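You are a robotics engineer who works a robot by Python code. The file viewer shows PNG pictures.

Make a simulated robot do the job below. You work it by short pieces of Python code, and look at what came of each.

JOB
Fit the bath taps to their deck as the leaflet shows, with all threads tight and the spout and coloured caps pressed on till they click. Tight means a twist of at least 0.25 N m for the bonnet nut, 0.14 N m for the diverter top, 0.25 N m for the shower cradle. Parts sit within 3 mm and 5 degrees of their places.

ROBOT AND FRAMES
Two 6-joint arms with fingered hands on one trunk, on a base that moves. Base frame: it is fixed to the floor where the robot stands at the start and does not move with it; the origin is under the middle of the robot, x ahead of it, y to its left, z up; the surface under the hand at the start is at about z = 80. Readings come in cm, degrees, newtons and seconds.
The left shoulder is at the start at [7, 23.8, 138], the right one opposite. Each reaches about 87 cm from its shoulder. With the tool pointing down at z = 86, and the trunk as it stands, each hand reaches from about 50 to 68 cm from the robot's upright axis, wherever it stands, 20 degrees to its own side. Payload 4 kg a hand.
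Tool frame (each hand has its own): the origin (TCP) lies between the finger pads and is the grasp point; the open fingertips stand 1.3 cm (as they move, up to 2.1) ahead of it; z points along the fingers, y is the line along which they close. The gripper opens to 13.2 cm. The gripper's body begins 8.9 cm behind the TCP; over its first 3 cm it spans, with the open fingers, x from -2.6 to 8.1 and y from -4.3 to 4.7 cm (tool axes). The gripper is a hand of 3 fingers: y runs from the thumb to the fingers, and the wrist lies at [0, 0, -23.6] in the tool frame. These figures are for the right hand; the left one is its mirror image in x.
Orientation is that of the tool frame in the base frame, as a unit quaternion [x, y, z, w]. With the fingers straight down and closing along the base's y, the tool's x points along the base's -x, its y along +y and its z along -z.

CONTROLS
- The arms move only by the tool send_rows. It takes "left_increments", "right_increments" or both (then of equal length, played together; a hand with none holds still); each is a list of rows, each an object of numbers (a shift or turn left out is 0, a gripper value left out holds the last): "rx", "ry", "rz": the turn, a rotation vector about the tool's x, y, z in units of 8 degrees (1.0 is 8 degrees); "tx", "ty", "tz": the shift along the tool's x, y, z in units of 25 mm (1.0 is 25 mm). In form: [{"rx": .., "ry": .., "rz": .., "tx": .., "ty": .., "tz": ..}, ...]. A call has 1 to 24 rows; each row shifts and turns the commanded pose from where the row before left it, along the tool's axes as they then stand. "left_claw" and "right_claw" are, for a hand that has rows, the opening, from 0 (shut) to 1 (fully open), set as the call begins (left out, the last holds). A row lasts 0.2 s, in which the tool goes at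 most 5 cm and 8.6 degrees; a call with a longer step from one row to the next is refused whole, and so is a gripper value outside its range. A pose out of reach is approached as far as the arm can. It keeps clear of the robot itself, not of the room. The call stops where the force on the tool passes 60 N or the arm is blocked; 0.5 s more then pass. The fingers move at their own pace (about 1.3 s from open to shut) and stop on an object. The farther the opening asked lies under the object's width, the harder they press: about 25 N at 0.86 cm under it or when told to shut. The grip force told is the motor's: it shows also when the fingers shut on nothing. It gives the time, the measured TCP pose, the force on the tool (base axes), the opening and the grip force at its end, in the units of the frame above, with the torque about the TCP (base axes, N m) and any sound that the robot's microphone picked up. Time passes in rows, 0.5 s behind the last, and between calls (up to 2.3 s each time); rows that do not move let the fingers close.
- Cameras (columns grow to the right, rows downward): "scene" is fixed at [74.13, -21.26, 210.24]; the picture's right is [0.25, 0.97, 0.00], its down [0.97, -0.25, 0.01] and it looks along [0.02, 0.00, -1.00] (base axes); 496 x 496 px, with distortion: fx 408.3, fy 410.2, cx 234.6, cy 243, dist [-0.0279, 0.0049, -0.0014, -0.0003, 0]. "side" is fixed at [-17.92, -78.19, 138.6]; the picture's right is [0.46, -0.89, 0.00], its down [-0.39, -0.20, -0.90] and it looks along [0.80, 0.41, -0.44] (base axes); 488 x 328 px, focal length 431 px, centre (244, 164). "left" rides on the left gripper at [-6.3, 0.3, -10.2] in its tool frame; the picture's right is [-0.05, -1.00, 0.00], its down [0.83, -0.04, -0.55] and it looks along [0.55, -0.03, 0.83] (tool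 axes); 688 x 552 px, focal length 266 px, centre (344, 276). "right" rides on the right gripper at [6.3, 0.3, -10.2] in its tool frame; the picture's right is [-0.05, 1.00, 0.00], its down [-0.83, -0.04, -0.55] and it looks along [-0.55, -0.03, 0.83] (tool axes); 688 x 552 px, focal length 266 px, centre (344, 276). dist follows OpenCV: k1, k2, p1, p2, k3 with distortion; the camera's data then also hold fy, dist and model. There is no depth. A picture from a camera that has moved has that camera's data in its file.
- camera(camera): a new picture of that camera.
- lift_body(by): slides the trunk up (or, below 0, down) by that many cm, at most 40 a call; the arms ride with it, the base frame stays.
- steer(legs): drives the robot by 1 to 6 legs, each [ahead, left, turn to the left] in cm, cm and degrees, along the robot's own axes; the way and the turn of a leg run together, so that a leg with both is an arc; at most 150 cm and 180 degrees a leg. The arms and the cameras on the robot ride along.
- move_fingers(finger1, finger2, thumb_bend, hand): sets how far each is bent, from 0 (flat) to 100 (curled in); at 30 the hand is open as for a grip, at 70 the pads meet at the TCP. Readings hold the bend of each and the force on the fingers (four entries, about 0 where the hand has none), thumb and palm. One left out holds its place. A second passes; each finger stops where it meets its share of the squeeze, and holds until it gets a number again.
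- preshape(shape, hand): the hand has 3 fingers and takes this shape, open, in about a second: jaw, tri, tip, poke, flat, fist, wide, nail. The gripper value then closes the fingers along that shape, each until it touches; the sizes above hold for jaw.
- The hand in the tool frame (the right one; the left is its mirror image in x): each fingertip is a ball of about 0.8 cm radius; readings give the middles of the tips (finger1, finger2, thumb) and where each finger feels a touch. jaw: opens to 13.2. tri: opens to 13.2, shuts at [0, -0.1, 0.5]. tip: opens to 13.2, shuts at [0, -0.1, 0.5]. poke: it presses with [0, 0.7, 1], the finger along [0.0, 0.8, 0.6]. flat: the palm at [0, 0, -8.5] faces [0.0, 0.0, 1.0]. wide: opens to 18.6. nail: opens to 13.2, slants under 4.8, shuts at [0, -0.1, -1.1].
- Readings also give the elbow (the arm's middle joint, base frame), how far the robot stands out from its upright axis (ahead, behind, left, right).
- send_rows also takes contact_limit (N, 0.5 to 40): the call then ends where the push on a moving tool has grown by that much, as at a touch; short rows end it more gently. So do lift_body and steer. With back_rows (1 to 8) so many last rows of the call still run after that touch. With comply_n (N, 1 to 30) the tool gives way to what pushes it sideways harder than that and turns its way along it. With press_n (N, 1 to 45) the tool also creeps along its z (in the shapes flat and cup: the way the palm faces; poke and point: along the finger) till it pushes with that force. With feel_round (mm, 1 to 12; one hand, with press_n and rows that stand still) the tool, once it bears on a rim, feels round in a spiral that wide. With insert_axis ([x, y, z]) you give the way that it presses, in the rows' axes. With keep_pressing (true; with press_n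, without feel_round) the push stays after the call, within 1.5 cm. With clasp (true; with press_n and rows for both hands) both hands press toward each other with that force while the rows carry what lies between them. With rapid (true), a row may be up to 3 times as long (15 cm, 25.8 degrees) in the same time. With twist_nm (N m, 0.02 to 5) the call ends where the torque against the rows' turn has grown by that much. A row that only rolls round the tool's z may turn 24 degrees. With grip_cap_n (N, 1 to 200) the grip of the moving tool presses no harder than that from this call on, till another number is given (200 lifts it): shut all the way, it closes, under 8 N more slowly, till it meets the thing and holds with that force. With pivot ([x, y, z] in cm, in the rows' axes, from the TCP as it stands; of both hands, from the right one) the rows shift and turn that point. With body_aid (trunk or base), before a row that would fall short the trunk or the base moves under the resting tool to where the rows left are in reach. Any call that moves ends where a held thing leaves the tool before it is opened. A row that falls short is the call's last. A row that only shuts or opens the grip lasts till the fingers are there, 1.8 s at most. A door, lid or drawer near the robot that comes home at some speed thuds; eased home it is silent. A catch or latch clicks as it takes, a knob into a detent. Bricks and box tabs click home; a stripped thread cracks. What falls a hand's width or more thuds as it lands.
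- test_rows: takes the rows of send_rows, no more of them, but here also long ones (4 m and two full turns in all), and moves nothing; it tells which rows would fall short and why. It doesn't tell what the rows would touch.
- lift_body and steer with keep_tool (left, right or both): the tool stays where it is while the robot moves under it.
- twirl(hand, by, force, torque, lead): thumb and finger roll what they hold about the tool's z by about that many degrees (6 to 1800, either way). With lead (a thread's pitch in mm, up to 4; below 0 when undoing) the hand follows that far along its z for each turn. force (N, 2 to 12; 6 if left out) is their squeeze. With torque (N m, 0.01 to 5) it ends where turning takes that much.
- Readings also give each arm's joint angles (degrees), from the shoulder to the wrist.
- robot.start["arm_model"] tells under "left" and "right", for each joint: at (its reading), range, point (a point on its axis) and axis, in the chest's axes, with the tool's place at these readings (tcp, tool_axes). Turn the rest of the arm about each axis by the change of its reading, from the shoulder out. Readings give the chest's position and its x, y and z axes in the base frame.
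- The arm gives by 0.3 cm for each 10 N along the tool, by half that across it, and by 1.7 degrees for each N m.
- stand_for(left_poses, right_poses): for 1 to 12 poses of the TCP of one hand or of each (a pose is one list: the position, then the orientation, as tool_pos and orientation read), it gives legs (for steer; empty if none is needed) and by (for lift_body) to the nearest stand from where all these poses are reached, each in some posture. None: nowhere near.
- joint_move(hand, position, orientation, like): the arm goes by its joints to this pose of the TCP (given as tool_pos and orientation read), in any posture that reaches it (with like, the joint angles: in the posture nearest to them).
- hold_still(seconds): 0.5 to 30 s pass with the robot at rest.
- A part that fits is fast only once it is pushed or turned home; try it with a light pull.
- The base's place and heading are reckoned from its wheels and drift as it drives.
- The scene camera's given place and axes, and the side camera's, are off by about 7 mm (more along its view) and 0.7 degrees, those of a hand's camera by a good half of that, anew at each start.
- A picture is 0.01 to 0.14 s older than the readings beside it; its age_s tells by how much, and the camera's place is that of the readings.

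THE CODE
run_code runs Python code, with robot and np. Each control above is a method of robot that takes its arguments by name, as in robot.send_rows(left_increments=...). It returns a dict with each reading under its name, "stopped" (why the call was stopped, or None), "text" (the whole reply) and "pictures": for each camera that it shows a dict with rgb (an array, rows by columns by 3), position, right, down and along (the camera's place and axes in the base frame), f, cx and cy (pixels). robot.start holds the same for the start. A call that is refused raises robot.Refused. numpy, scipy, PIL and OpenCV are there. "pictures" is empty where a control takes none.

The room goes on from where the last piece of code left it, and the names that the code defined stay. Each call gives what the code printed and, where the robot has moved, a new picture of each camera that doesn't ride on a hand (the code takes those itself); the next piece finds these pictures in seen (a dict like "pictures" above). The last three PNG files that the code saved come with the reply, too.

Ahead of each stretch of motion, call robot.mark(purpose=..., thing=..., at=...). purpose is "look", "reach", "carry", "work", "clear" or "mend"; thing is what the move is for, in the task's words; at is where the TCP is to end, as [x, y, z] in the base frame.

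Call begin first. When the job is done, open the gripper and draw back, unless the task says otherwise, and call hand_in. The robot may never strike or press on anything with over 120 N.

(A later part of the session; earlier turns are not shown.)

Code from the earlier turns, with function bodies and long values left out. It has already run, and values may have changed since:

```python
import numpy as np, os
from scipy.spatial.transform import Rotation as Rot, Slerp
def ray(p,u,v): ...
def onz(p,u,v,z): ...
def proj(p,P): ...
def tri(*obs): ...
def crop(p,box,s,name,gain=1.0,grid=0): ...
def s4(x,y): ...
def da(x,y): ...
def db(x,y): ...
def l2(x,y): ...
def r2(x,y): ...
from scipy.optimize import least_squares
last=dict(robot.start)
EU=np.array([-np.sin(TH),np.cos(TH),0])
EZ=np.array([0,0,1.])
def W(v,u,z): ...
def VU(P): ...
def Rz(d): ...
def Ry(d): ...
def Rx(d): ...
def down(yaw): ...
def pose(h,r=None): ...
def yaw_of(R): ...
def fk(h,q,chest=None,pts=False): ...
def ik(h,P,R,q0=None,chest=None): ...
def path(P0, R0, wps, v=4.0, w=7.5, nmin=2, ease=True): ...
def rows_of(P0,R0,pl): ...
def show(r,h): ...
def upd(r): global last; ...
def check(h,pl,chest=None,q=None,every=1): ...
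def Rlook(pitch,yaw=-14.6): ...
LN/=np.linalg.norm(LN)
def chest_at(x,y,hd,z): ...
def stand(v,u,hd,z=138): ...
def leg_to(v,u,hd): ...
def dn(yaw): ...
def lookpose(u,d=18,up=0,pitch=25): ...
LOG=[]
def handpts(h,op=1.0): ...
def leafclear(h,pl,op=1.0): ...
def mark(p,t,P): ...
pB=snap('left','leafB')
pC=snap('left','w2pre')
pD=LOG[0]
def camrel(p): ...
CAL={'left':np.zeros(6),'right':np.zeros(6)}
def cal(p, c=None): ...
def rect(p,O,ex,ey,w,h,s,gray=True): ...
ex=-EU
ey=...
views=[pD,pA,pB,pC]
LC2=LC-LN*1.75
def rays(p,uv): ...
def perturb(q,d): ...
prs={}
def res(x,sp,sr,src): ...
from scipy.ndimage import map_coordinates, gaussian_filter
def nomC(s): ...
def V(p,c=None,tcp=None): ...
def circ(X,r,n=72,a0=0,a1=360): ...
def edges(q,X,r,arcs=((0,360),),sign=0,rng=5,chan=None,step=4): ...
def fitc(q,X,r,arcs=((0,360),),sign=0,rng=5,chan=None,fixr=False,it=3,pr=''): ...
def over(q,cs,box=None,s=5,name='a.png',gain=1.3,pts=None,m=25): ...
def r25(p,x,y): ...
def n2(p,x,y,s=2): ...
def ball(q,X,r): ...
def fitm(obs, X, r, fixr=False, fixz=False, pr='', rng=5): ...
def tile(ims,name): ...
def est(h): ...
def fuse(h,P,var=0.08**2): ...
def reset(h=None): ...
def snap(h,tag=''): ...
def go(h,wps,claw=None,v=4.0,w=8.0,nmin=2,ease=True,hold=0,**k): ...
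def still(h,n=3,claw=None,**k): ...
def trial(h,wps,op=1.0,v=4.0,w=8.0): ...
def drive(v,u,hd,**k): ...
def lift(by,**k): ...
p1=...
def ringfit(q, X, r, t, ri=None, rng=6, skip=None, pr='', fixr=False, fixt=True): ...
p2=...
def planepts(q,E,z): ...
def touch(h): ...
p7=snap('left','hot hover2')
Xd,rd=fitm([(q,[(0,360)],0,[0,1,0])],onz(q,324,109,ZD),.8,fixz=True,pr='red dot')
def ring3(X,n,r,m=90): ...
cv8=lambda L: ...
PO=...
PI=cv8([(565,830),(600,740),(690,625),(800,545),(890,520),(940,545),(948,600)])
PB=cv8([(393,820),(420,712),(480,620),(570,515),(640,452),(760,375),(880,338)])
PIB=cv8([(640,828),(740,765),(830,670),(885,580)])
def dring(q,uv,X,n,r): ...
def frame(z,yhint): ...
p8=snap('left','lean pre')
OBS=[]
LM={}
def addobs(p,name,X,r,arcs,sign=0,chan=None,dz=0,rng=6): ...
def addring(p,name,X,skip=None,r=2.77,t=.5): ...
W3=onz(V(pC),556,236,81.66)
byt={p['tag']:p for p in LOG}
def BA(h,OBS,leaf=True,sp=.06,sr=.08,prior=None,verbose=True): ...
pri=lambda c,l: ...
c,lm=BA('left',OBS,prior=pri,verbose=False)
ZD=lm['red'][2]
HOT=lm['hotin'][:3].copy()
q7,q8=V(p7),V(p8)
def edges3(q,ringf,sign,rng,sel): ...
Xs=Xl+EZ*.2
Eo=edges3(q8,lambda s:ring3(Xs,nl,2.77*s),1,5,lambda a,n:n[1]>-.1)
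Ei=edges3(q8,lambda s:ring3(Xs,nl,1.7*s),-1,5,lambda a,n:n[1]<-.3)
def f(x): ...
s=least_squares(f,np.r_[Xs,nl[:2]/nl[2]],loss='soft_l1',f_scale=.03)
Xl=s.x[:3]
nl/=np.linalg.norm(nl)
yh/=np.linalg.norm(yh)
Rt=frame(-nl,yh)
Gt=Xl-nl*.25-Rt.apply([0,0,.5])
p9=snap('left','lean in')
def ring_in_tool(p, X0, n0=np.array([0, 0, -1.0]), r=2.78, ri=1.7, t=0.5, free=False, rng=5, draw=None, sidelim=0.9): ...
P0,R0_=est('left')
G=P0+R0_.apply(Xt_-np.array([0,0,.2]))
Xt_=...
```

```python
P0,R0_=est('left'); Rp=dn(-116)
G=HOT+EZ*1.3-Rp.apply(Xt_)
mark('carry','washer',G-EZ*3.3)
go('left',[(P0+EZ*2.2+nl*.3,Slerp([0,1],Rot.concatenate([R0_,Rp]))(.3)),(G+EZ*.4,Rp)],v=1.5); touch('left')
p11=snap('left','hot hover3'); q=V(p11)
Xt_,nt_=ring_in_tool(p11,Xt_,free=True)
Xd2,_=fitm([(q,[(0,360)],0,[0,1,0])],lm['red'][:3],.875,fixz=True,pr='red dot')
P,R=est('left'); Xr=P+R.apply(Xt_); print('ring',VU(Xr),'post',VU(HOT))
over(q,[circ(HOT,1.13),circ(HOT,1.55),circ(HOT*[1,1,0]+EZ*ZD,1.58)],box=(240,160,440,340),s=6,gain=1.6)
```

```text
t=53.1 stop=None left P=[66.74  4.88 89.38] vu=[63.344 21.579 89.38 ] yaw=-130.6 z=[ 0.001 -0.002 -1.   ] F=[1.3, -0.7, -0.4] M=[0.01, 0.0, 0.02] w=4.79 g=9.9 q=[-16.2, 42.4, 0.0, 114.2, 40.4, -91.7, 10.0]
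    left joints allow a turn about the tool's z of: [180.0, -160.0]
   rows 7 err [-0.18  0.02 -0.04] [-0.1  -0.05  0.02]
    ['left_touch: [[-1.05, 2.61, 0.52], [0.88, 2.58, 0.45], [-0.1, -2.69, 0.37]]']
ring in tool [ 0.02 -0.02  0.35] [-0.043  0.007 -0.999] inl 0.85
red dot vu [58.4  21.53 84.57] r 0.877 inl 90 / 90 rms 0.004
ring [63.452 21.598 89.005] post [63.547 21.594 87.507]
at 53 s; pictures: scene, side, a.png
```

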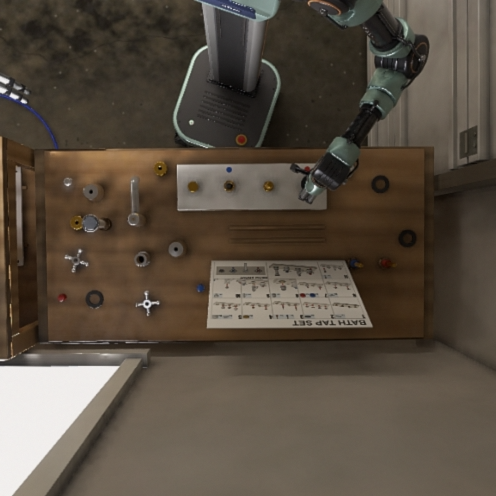

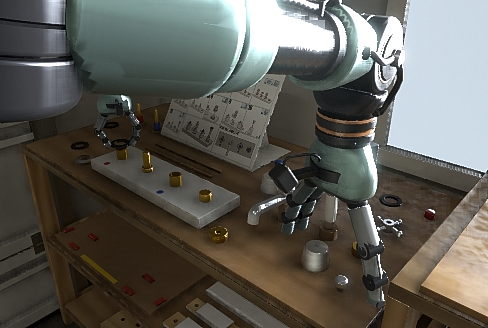

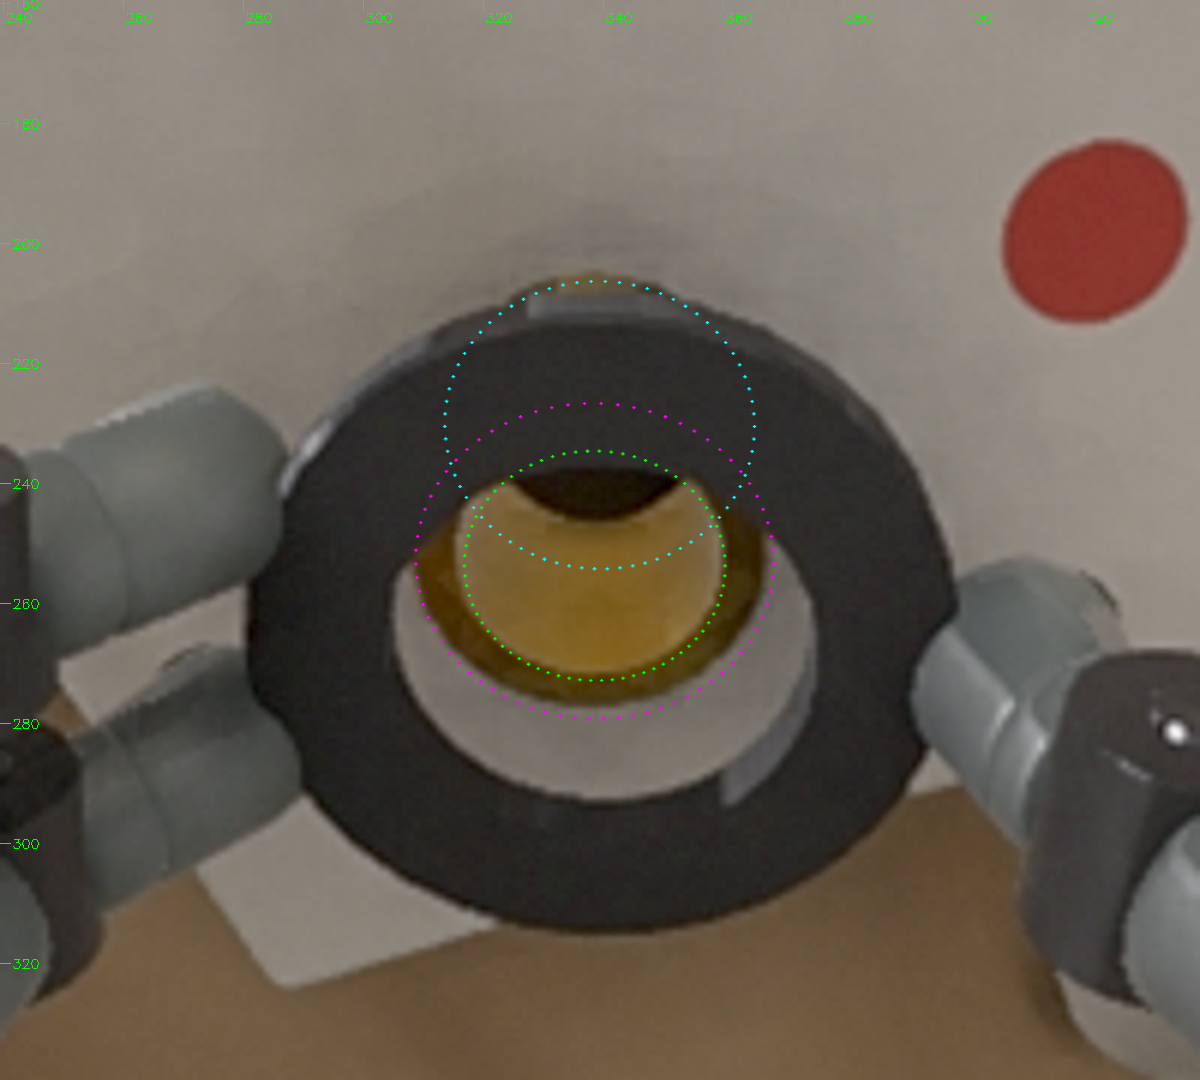

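```python
Hc=HOT+(Xd2-lm['red'][:3])
Xi,ri=fitm([(q,[(-20,140)],0,[1,1,0])],Hc,1.13,fixz=True,rng=2.5,pr='bore')
Xt_=np.array([0,.01,.22])
A=Hc-Rp.apply(Xt_); 
go('left',[(A+EZ*.9,Rp),(A*[1,1,0]+EZ*85.8,Rp)],v=.6,contact_limit=3); touch('left')
p12=snap('left','hot down'); crop(p12,(240,160,440,340),5,'a.png',1.6,20)
```

```text
bore vu [63.55 21.48 87.51] r 1.158 inl 40 / 40 rms 0.006
t=55.1 stop=None left P=[66.96  4.8  85.8 ] vu=[63.577 21.557 85.8  ] yaw=-130.7 z=[-0.001 -0.003 -1.   ] F=[-0.1, -0.4, -0.2] M=[0.01, -0.01, -0.02] w=4.79 g=10.3 q=[-15.3, 36.5, 0.0, 108.6, 35.1, -89.6, 4.9]
    left joints allow a turn about the tool's z of: [170.0, -160.0]
   rows 7 err [0.08 0.06 0.  ] [-0.15  0.06 -0.08]
    ['left_touch: [[-1.13, 2.6, 0.45], [0.93, 2.64, 0.49], [-0.03, -2.69, 0.41]]']
at 55 s; pictures: scene, side, a.png
```

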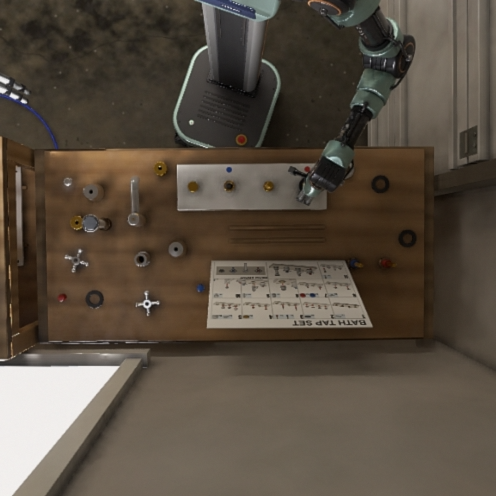

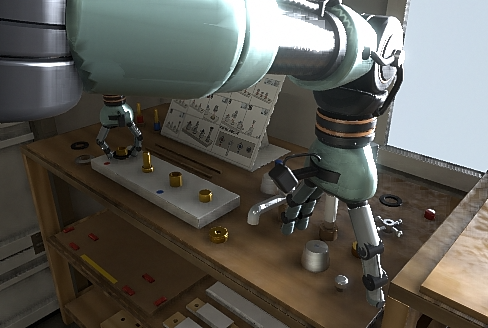

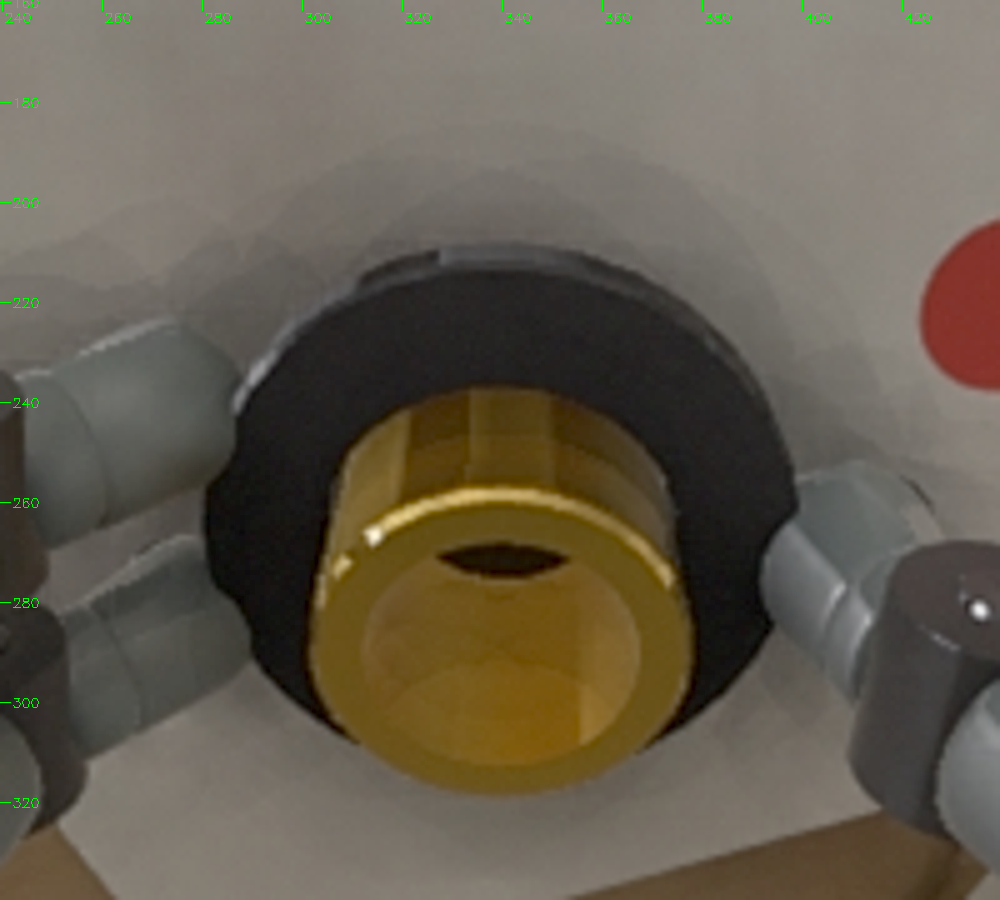

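```python
ring_in_tool([p for p in LOG if p['tag']=='w2lift'][-1],[0,.1,-.65],free=False)
W1,_=ringfit(V(p7),onz(V(p7),652,205,81.7),2.78,.5,pr='w1')
P0,R0_=est('left'); mark('clear','washer',P0+EZ*4)
still('left',2,claw=6.3/13.2)
Rg=dn(-140); G=W1*[1,1,0]+EZ*85.5
mark('reach','washer',W1*[1,1,0]+EZ*81)
go('left',[(P0+EZ*3.5+EU*.3,R0_),(W(63.3,33,89.5),dn(-128)),(G,Rg)],v=3.5)
r=upd(robot.preshape(shape='nail',hand='left'))
p13=snap('left','w1 pre'); W1,_=ringfit(V(p13),W1,2.78,.5,pr='w1')
over(V(p13),[circ(W1,2.78)],box=(0,0,688,400),s=2,gain=1.3)
```

```text
ring in tool [ 0.16  0.07 -0.47] [ 0.  0. -1.] inl 0.91
w1 vu [62.79 44.54 81.7 ] r 2.434 inl 25 / 36 rms 0.03
t=56.5 stop=None left P=[66.94  4.81 85.86] vu=[63.555 21.561 85.86 ] yaw=-130.7 z=[ 0.001 -0.002 -1.   ] F=[0.0, -0.2, -0.7] M=[0.0, 0.01, -0.03] w=6.22 g=0.1 q=[-15.4, 36.6, 0.0, 108.8, 35.2, -89.6, 5.0]
    left joints allow a turn about the tool's z of: [170.0, -160.0]
   tips [[-1.2, 3.86, 0.54], [1.17, 3.91, 0.49], [0.0, -3.97, 0.41]] ff [0.1, 0.0, 0.1, 0.0, 0.0, 0.0]
t=58.3 stop=None left P=[69.71 15.63 89.63] vu=[63.502 32.73  89.63 ] yaw=-142.2 z=[ 0.  0. -1.] F=[-0.5, 0.2, 0.4] M=[0.06, 0.01, -0.01] w=6.23 g=0.1 q=[-47.2, 91.5, 0.0, 107.9, 73.1, -45.2, 7.9]
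    left hand out of reach, approached as far as the arm can: row 5 (row 5: the arm can't take that pose from this posture; short by 0.8 cm and 1.0 degrees) | left joints allow a turn about the tool's z of: [180.0, -160.0]
   rows 9 err [ -2.29 -11.6    4.13] [ 0.    0.   12.44]
w1 vu [63.02 45.21 81.7 ] r 2.77 inl 84 / 84 rms 0.011
at 59 s; pictures: scene, side, a.png
```

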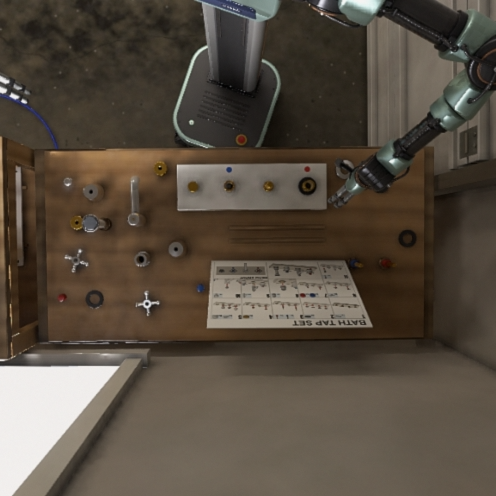

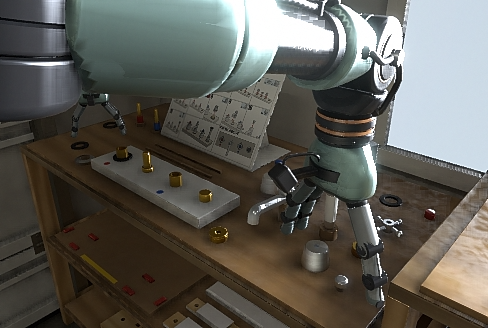

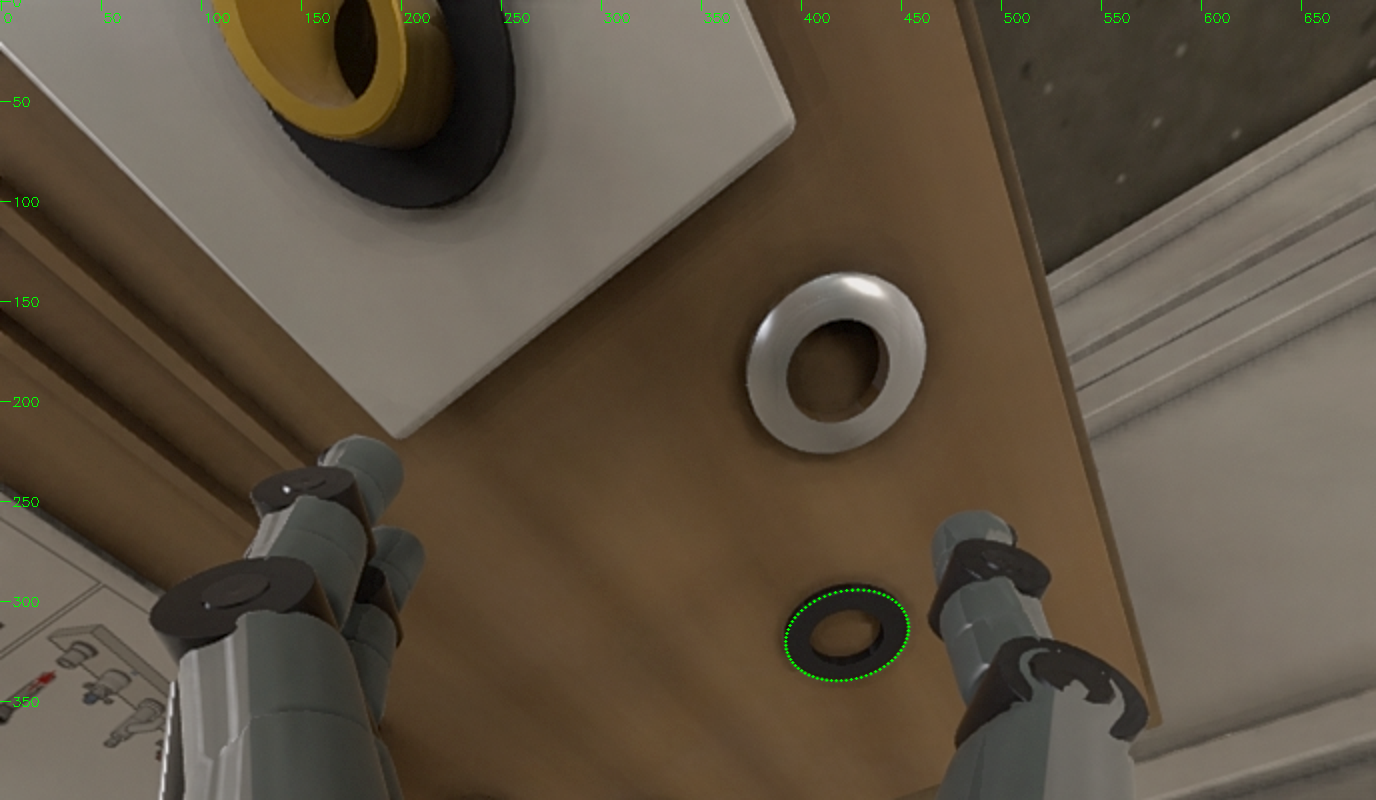

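```python
q0=np.array(last['left_joint angles'])
Rg=dn(-140)
for z in(83,84,85.5):
    G=W1*[1,1,0]+EZ*z
    q1,e=ik('left',G,Rg,[-35,60,0,85,70,-50,-30]); print(z,q1.round(0),round(e,2))
G=W1*[1,1,0]+EZ*84.5; q1,e=ik('left',G,Rg,[-35,60,0,85,70,-50,-30])
for t in np.linspace(0,1,7):
    P,Rm,o=fk('left',q0+(q1-q0)*t,None,True); hp=P+handpts('left',1)@Rm.T
    print(round(t,2),VU(P).round(1),Rm[:,2].round(2),'low',hp[:,2].min().round(1),'elbow',VU(o[3]).round(0))
for zc in(144,146):
    ch=(np.array(last['chest position'])*[1,1,0]+EZ*zc,np.array(last['chest axes']).T)
    for P in(W(63,45.2,81),W(63,45.2,89),W(63.5,33,92),W(63.5,21,93),W(63.5,9.5,92),W(63.5,9.5,84),W(63.5,-2.3,84),W(63.5,-2.3,90)):
        q_,e=ik('left',P,Rg,[-15,30,0,95,30,-80,-20],ch); print(zc,VU(P),q_.round(0),round(e,2))
```

```text
83 [-37.  70.   0.  83.  75. -51. -39.] 0.0
84 [-40.  74.   0.  84.  79. -48. -37.] 0.0
85.5 [-52.  86.   0.  87.  90. -38. -35.] 0.0
0.0 [63.3 32.9 89.8] [-0. -0. -1.] low 88.4 elbow [ 46.  47. 136.]
0.17 [63.9 34.9 89. ] [ 0.01 -0.   -1.  ] low 87.6 elbow [ 45.  47. 135.]
0.33 [64.3 37.1 88.2] [ 0.01 -0.   -1.  ] low 86.8 elbow [ 44.  47. 134.]
0.5 [64.3 39.2 87.3] [ 0.01  0.   -1.  ] low 86.0 elbow [ 43.  47. 133.]
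0.67 [64.1 41.2 86.4] [ 0.01  0.   -1.  ] low 85.1 elbow [ 42.  47. 132.]
0.83 [63.7 43.3 85.5] [ 0.01  0.   -1.  ] low 84.2 elbow [ 41.  48. 131.]
1.0 [63.  45.2 84.5] [ 0.  0. -1.] low 83.2 elbow [ 41.  48. 130.]
144 [63.  45.2 81. ] [-18.  49.   0.  64.  59. -57. -53.] 0.0
144 [63.  45.2 89. ] [-36.  69.   0.  82.  74. -52. -39.] 0.0
144 [63.5 33.  92. ] [-29.  62.   0. 102.  57. -67. -19.] 0.0
144 [63.5 21.  93. ] [-14.  35.   0. 110.  34. -92. -19.] 0.0
144 [63.5  9.5 92. ] [  -5.    7.    0.  107.    7. -102.  -28.] 0.0
144 [63.5  9.5 84. ] [ -5.   5.   0.  92.   5. -88. -30.] 0.0
144 [63.5 -2.3 84. ] [  3. -12.   0.  83. -12. -86. -29.] 0.0
144 [63.5 -2.3 90. ] [  2. -14.   0.  94. -14. -96. -31.] 0.0
146 [63.  45.2 81. ] [-14.  46.   0.  58.  57. -56. -57.] 0.0
146 [63.  45.2 89. ] [-30.  62.   0.  78.  69. -55. -43.] 0.0
146 [63.5 33.  92. ] [-26.  56.   0.  98.  53. -69. -23.] 0.0
146 [63.5 21.  93. ] [-14.  33.   0. 107.  32. -90. -21.] 0.0
146 [63.5  9.5 92. ] [ -5.   7.   0. 104.   7. -98. -29.] 0.0
146 [63.5  9.5 84. ] [ -4.   5.   0.  88.   5. -84. -30.] 0.0
146 [63.5 -2.3 84. ] [  3. -11.   0.  79. -11. -82. -28.] 0.0
146 [63.5 -2.3 90. ] [  2. -13.   0.  91. -13. -93. -30.] 0.0
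at 59 s; pictures: none, as the robot has not moved
```

```python
def jmove(h,P,R,like):
    r=upd(robot.joint_move(hand=h,position=[float(x) for x in P],orientation=[float(x) for x in R.as_quat()],like=[float(x) for x in like])); reset(h); show(r,h); return r
G=W1*[1,1,0]+EZ*84; q1,e=ik('left',G,Rg,[-35,60,0,85,70,-50,-30])
mark('reach','washer',W1*[1,1,0]+EZ*81)
jmove('left',G,Rg,q1)
p14=snap('left','w1 pre'); W1,_=ringfit(V(p14),W1,2.78,.5,pr='w1')
G=W1*[1,1,0]+EZ*82.3
wps=[(G+EZ*.8,Rg),(G,Rg)]
if trial('left',wps,.4):
    go('left',wps,claw=5.3/13.2,v=.25,grip_cap_n=20); print(last['left_fingertips'])
    p15=snap('left','w1 low'); W1,_=ringfit(V(p15),W1,2.78,.5,pr='w1'); print('in tool',est('left')[1].inv().apply(W1-est('left')[0]))
    over(V(p15),[circ(W1,2.78)],box=(190,170,490,370),s=3)
```

```text
t=60.9 stop=None left P=[72.3  27.8  83.95] vu=[62.934 45.16  83.95 ] yaw=-154.7 z=[-0.002  0.002 -1.   ] F=[-0.9, 0.3, -0.7] M=[-0.01, -0.05, 0.01] w=13.02 g=0.0 q=[-41.3, 74.6, 0.0, 84.3, 79.7, -47.6, -37.7]
w1 vu [62.83 45.16 81.7 ] r 2.765 inl 83 / 84 rms 0.014
rows 2 leaflet clearance 20.6 every row is in reach
t=62.9 stop=None left P=[72.31 27.86 82.37] vu=[62.929 45.22  82.37 ] yaw=-154.7 z=[ 0.004 -0.001 -1.   ] F=[-0.2, -0.7, 0.0] M=[-0.03, -0.01, 0.02] w=5.36 g=0.0 q=[-36.2, 68.3, 0.0, 81.9, 74.2, -50.9, -39.8]
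    left joints allow a turn about the tool's z of: [130.0, -210.0]
   rows 8 err [0.11 0.03 0.07] [-0.06 -0.25 -0.08]
[[-1.26, 3.31, -0.77], [1.17, 3.24, -0.8], [0.06, -3.54, -0.6]]
w1 vu [62.9  45.17 81.7 ] r 2.769 inl 72 / 81 rms 0.014
in tool [0.035 0.002 0.632]
at 63 s; pictures: scene, side, a.png
```

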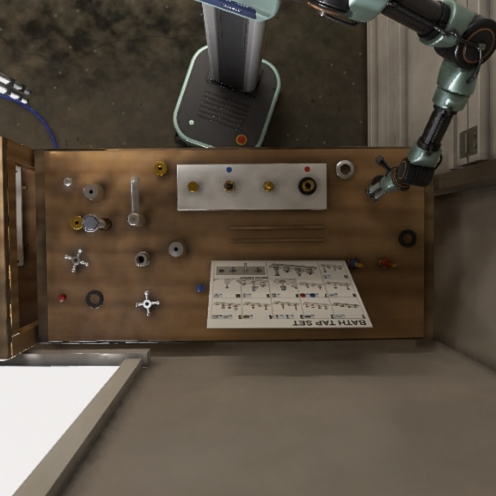

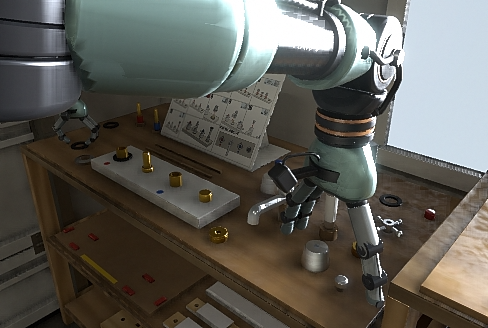

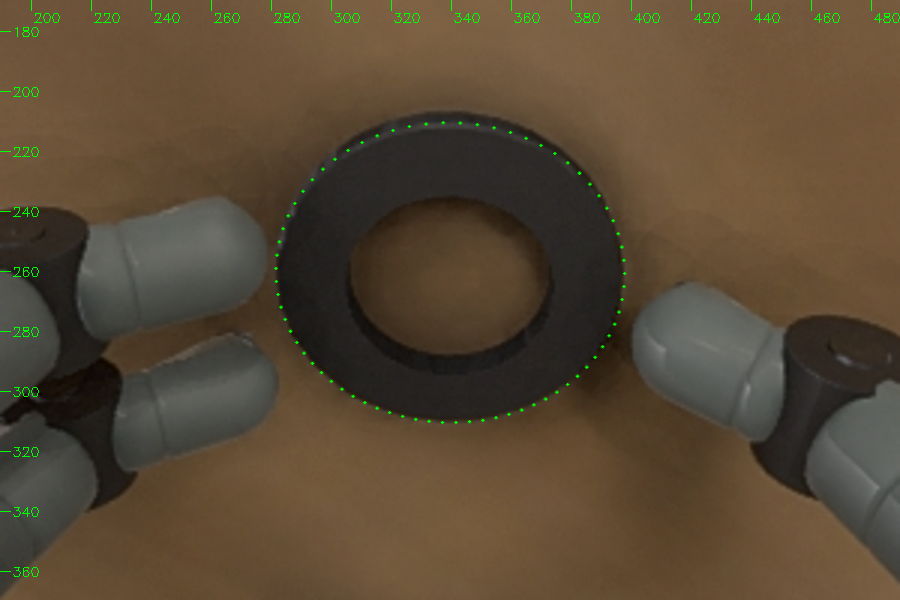

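```python
P0,R0_=est('left'); G=W1*[1,1,0]+EZ*80.85
go('left',[(G,Rg)],v=.4,contact_limit=16); print(last['left_fingertips'],last['left_finger forces']); touch('left')
pa=snap('left','w1 press')
still('left',4,claw=4.2/13.2,grip_cap_n=6); touch('left')
pb=snap('left','w1 grip')
ring_in_tool(pa,[0,0,-.5]); ring_in_tool(pb,[0,0,-.7],draw='a.png')
```

```text
t=64.4 stop=None left P=[72.29 27.94 81.32] vu=[62.889 45.293 81.32 ] yaw=-154.6 z=[ 0.006 -0.001 -1.   ] F=[-0.7, -0.1, 7.4] M=[-0.01, -0.03, 0.0] w=5.23 g=0.1 q=[-32.5, 64.4, 0.0, 79.4, 71.1, -53.3, -42.1]
    left joints allow a turn about the tool's z of: [130.0, -210.0]
   rows 5 err [0.02 0.12 0.47] [-0.04 -0.36  0.06]
[[-1.19, 3.43, -0.8], [1.13, 3.36, -0.76], [-0.04, -3.49, -0.85]] [2.6, 1.3, 0.0, 0.0, 3.2, 0.0]
    ['left_touch: [[-1.3, 3.16, 0.13], [0.99, 3.09, 0.08], [-0.1, -3.14, 0.11]]']
t=65.3 stop=None left P=[72.36 27.89 81.22] vu=[62.97  45.262 81.22 ] yaw=-154.6 z=[-0.002  0.002 -1.   ] F=[-0.6, 0.3, 2.9] M=[0.01, -0.01, 0.0] w=5.0 g=5.1 q=[-31.7, 63.8, 0.0, 78.9, 70.8, -54.2, -42.5]
    left joints allow a turn about the tool's z of: [130.0, -210.0]
   tips [[-1.21, 3.14, -0.98], [1.23, 3.15, -0.86], [-0.06, -3.24, -1.0]] ff [1.3, 2.5, 0.1, 0.0, 3.9, 0.0]
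    ['left_touch: [[-0.82, 2.7, -0.64], [1.16, 2.71, -0.61], [0.02, -2.67, -0.73]]']
ring in tool [ 0.03  0.04 -0.38] [ 0.  0. -1.] inl 0.82
ring in tool [ 0.01 -0.08 -0.53] [ 0.  0. -1.] inl 0.78
at 65 s; pictures: scene, side, a.png
```

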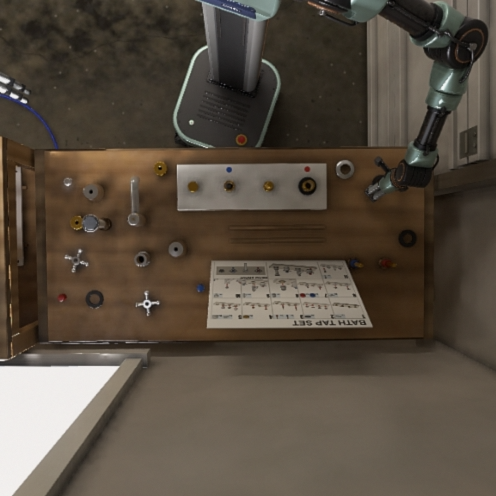

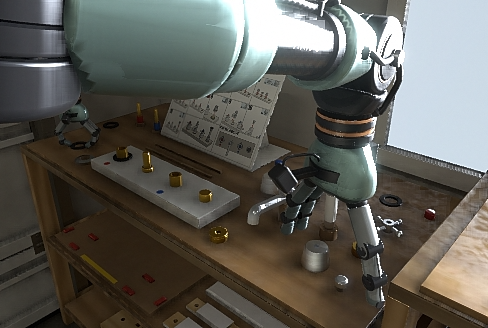

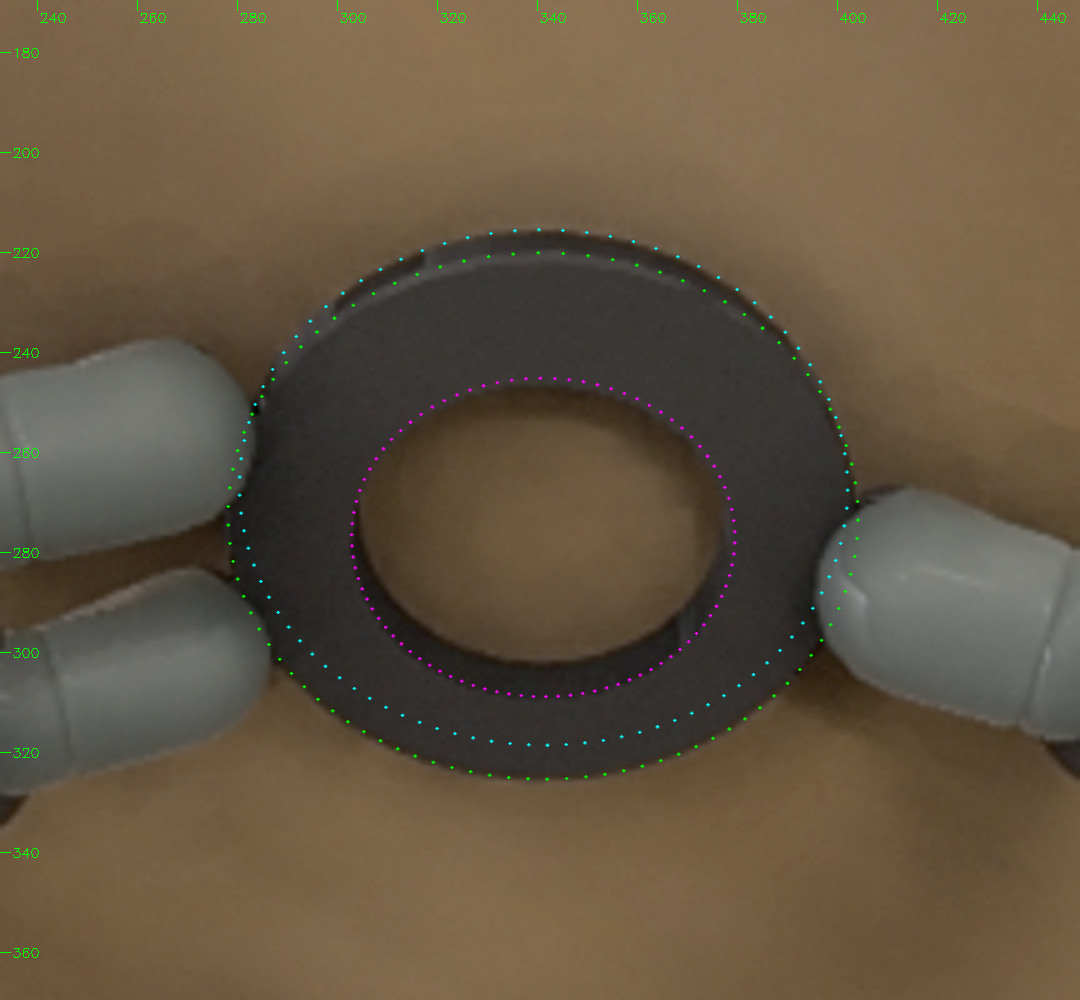

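```python
still('left',3,press_n=10); touch('left')
P0,R0_=est('left'); mark('carry','washer',P0+EZ*1.5)
go('left',[(P0+EZ*1.5,Rg)],v=.5); print(last['left_fingertips'],last['left_finger forces']); touch('left')
pc=snap('left','w1 lift'); ring_in_tool(pc,[0,0,-.6],draw='a.png')
```

```text
t=66.1 stop=None left P=[72.36 28.01 81.  ] vu=[62.939 45.378 81.   ] yaw=-154.7 z=[-0.003  0.003 -1.   ] F=[0.2, 1.7, 9.1] M=[-0.04, -0.01, -0.01] w=4.92 g=5.1 q=[-31.2, 63.3, 0.0, 78.5, 70.2, -54.5, -42.8]
    left joints allow a turn about the tool's z of: [130.0, -210.0]
   tips [[-1.17, 3.15, -1.05], [1.17, 3.14, -0.99], [0.0, -3.3, -1.1]] ff [3.1, 3.9, 0.0, 0.0, 7.2, 0.0]
    ['left_touch: [[-0.96, 2.72, -0.51], [1.16, 2.69, -0.51], [0.1, -2.71, -0.44]]']
t=67.4 stop=None left P=[72.26 28.02 81.99] vu=[62.84  45.363 81.99 ] yaw=-154.6 z=[ 0.    -0.002 -1.   ] F=[-0.6, 0.2, -0.4] M=[-0.02, -0.01, -0.01] w=4.94 g=5.0 q=[-35.2, 67.2, 0.0, 81.3, 73.3, -51.6, -40.4]
    left joints allow a turn about the tool's z of: [130.0, -210.0]
   rows 5 err [-0.1   0.01 -0.51] [-0.11 -0.03  0.04]
[[-1.14, 3.22, -0.99], [1.17, 3.14, -0.99], [-0.01, -3.36, -1.01]] [1.2, 1.6, 0.0, 0.1, 2.6, 0.0]
    ['left_touch: [[-0.75, 2.64, -0.69], [1.0, 2.67, -0.77], [-0.01, -2.54, -0.64]]']
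ring in tool [ 0.01 -0.02 -0.53] [ 0.  0. -1.] inl 0.72
at 67 s; pictures: scene, side, a.png
```

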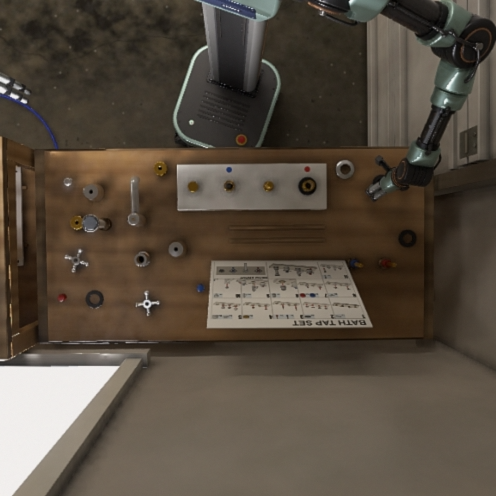

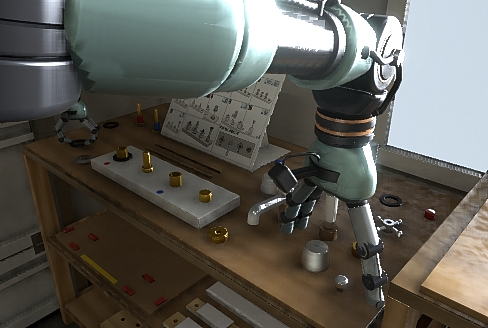

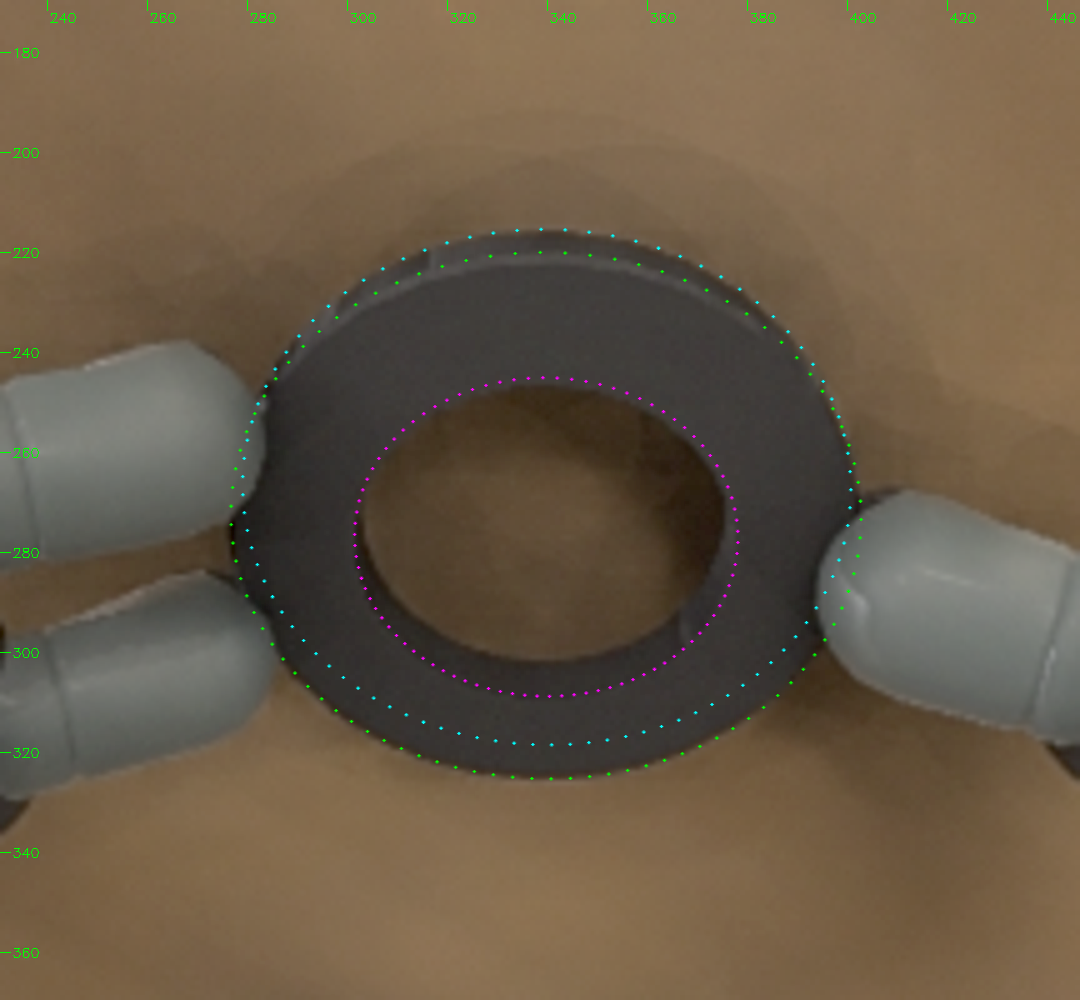

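```python
ZD=84.4
q=V(p7); Xc,rc=fitm([(q,[(60,200)],0,[0,0,1])],onz(q,108,200,ZD),1.58,fixz=True,pr='collar base',rng=8)
o,d=ray(q,20,236); t=((Xc-o)[:2]@d[:2])/(d[:2]@d[:2]); print('spigot top',VU(o+d*t))
SP=Xc*[1,1,0]+EZ*(o+d*t)[2]
Rg=dn(-140)
mark('carry','washer',Xc)
r=lift(8)
if not r['stopped']:
    G=SP+EZ*1.0
    wps=[(W(63.8,30,91.3),Rg),(G,Rg)]
    if trial('left',wps,.4,v=2.5):
        go('left',wps,v=2.5); print(last['left_fingertips'],last['left_finger forces']); touch('left')
    pd_=snap('left','sp hover'); Xt_,_=ring_in_tool(pd_,[0,0,-.55])
    over(V(pd_),[circ(SP,1.0),circ(Xc,1.58)],box=(200,130,480,360),s=4.5,gain=1.5)
```

```text
collar base vu [63.42  9.72 84.4 ] r 1.535 inl 32 / 33 rms 0.011
spigot top [63.393  9.703 89.739]
chest [16.92, -7.33, 145.76] None L [62.75 45.35 90.08] R [ 39.267 -60.432 114.17 ]
rows 16 leaflet clearance 19.0 every row is in reach
t=71.0 stop=stopped in row 9 (left hand): the held thing left the tool; the commanded pose is now the measured one left P=[69.69 12.72 91.55] vu=[64.218 29.91  91.55 ] yaw=-154.6 z=[ 0.    -0.002 -1.   ] F=[0.3, 1.1, 0.0] M=[0.01, -0.03, 0.02] w=4.2 g=0.1 q=[-21.8, 49.9, 0.0, 99.7, 47.4, -74.4, -22.4]
    left joints allow a turn about the tool's z of: [150.0, -190.0] | stopped in row 9 (left hand): the held thing left the tool; the commanded pose is now the measured one
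   rows 16 err [ 5.87 19.34  0.81] [-0.11 -0.03  0.04]
[[-1.22, 2.85, -1.1], [1.16, 2.92, -1.14], [0.01, -2.99, -1.2]] [0.0, 0.0, 0.1, 0.0, 0.0, 0.0]
    []
ring in tool [-0.08 -0.03 -0.7 ] [ 0.  0. -1.] inl 0.48
at 71 s; pictures: scene, side, a.png
```

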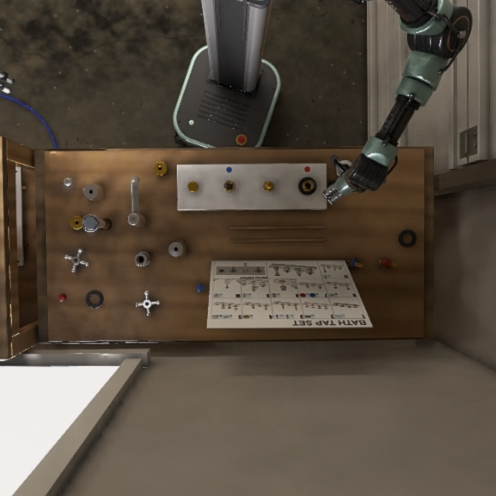

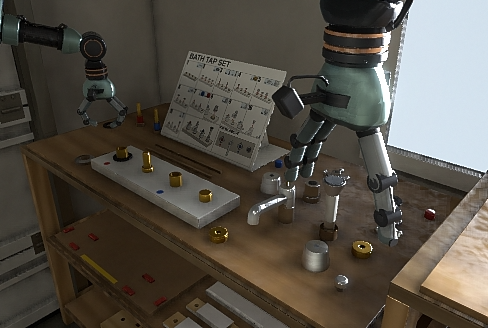

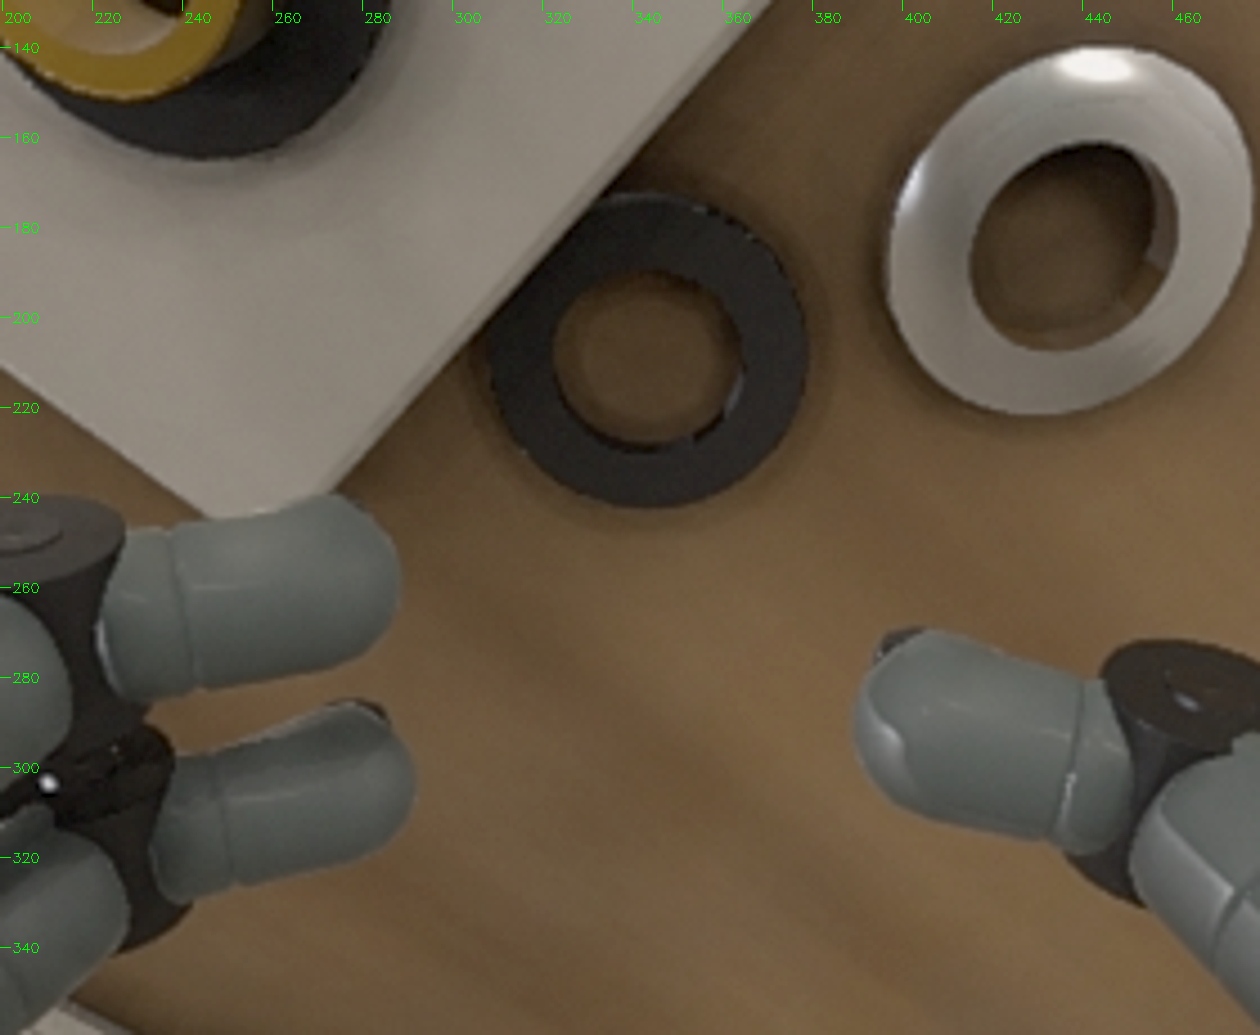

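```python
q=V(pd_); Wd,_=ringfit(q,onz(q,343,207,81.7),2.78,.5,skip=[(-90,50)],pr='washer')
Xr,rr=fitm([(q,[(-40,130)],-1)],onz(q,437,183,81.9),2.95,fixz=True,rng=8,pr='chrome ring')
print('deck edge',[VU(onz(q,*uv,ZD)).round(2) for uv in((270,236),(310,191),(360,136))],[VU(onz(q,*uv,81.2)).round(2) for uv in((285,228),(370,131))])
Rg=dn(-90); G=Wd*[1,1,0]+EZ*82.3
P0,R0_=est('left'); pl=path(P0,R0_,[(G+EZ*5,Rg),(G,Rg),(G-EZ*1.3,Rg),(G+EZ*6-EU*1,Rg),(SP+EZ*1.2,Rg),(SP*[1,1,0]+EZ*84.5,Rg)]); check('left',pl,every=4)
over(q,[circ(Wd,2.78),circ(Xr,rr)],box=(200,100,500,330),s=4)
```

```text
washer vu [64.46 30.41 81.7 ] r 2.783 inl 52 / 57 rms 0.021
chrome ring vu [58.27 33.93 81.9 ] r 2.903 inl 42 / 42 rms 0.01
deck edge [array([68.75, 27.24, 84.4 ]), array([64.32, 27.29, 84.4 ]), array([59.86, 27.38, 84.4 ])] [array([69.03, 28.04, 81.2 ]), array([59.28, 27.99, 81.2 ])]
0 [69.7 12.8 91.5] [-21.  49.   0.  99.  47. -76. -19.] err 0.0 elb [ 46.  31. 125.] wr [ 70.  13. 115.]
4 [70.  13.1 89.7] [-19.  46.   0.  95.  45. -75.   7.] err 0.0 elb [ 45.  30. 124.] wr [ 70.  13. 113.]
8 [70.  13.1 81.5] [-12.  34.   0.  78.  36. -68.  13.] err 0.0 elb [ 44.  25. 119.] wr [ 70.  13. 105.]
12 [67.2  4.  90.1] [-12.  29.   0. 101.  28. -88.  25.] err 0.0 elb [ 42.  23. 118.] wr [ 67.   4. 114.]
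16 [63.8 -6.6 86.5] [ -5.   6.   0.  94.   5. -89.  20.] err 0.0 elb [ 38.  11. 114.] wr [ 64.  -7. 110.]
17 [63.8 -6.6 84.5] [ -5.   5.   0.  90.   5. -85.  20.] err 0.0 elb [ 38.  11. 114.] wr [ 64.  -7. 108.]
at 71 s; pictures: a.png
```

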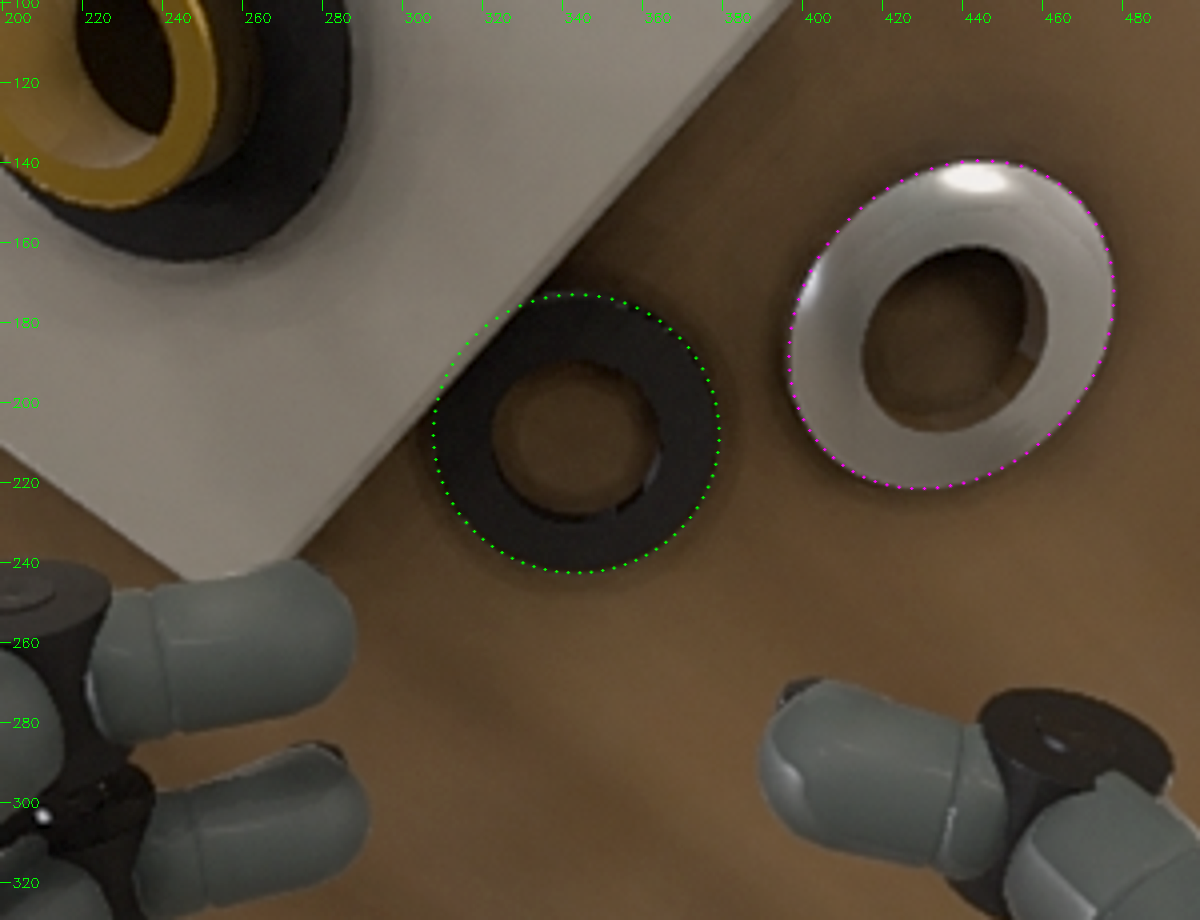

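```python
Rg=dn(-85); G=Wd*[1,1,0]+EZ*82.3
mark('mend','washer',G-EZ*1.2)
wps=[(G+EZ*4,Rg),(G,Rg)]
if trial('left',wps,.4,v=2):
    go('left',wps,claw=5.3/13.2,v=2,grip_cap_n=20); print(last['left_fingertips'])
    p15=snap('left','wd low'); Wd,_=ringfit(V(p15),Wd,2.78,.5,pr='w',skip=[(-90,70)],fixr=True); print('in tool',est('left')[1].inv().apply(Wd-est('left')[0]))
    over(V(p15),[circ(Wd,2.78)],box=(150,130,530,370),s=3)
```

```text
rows 10 leaflet clearance 16.7 every row is in reach
t=73.5 stop=None left P=[70.02 13.16 82.29] vu=[64.426 30.419 82.29 ] yaw=-99.7 z=[ 0.003 -0.003 -1.   ] F=[0.0, 0.1, -0.2] M=[-0.02, 0.04, 0.02] w=5.23 g=0.0 q=[-13.2, 35.3, 0.0, 80.2, 37.1, -68.7, 18.8]
    left joints allow a turn about the tool's z of: [190.0, -150.0]
   rows 10 err [-0.03  0.01 -0.01] [-0.18 -0.15 -0.03]
[[-1.29, 3.35, -0.8], [1.14, 3.47, -0.83], [-0.02, -3.58, -0.78]]
w vu [64.45 30.31 81.7 ] r 2.78 inl 38 / 39 rms 0.018
in tool [-0.07  -0.016  0.565]
at 73 s; pictures: scene, side, a.png
```

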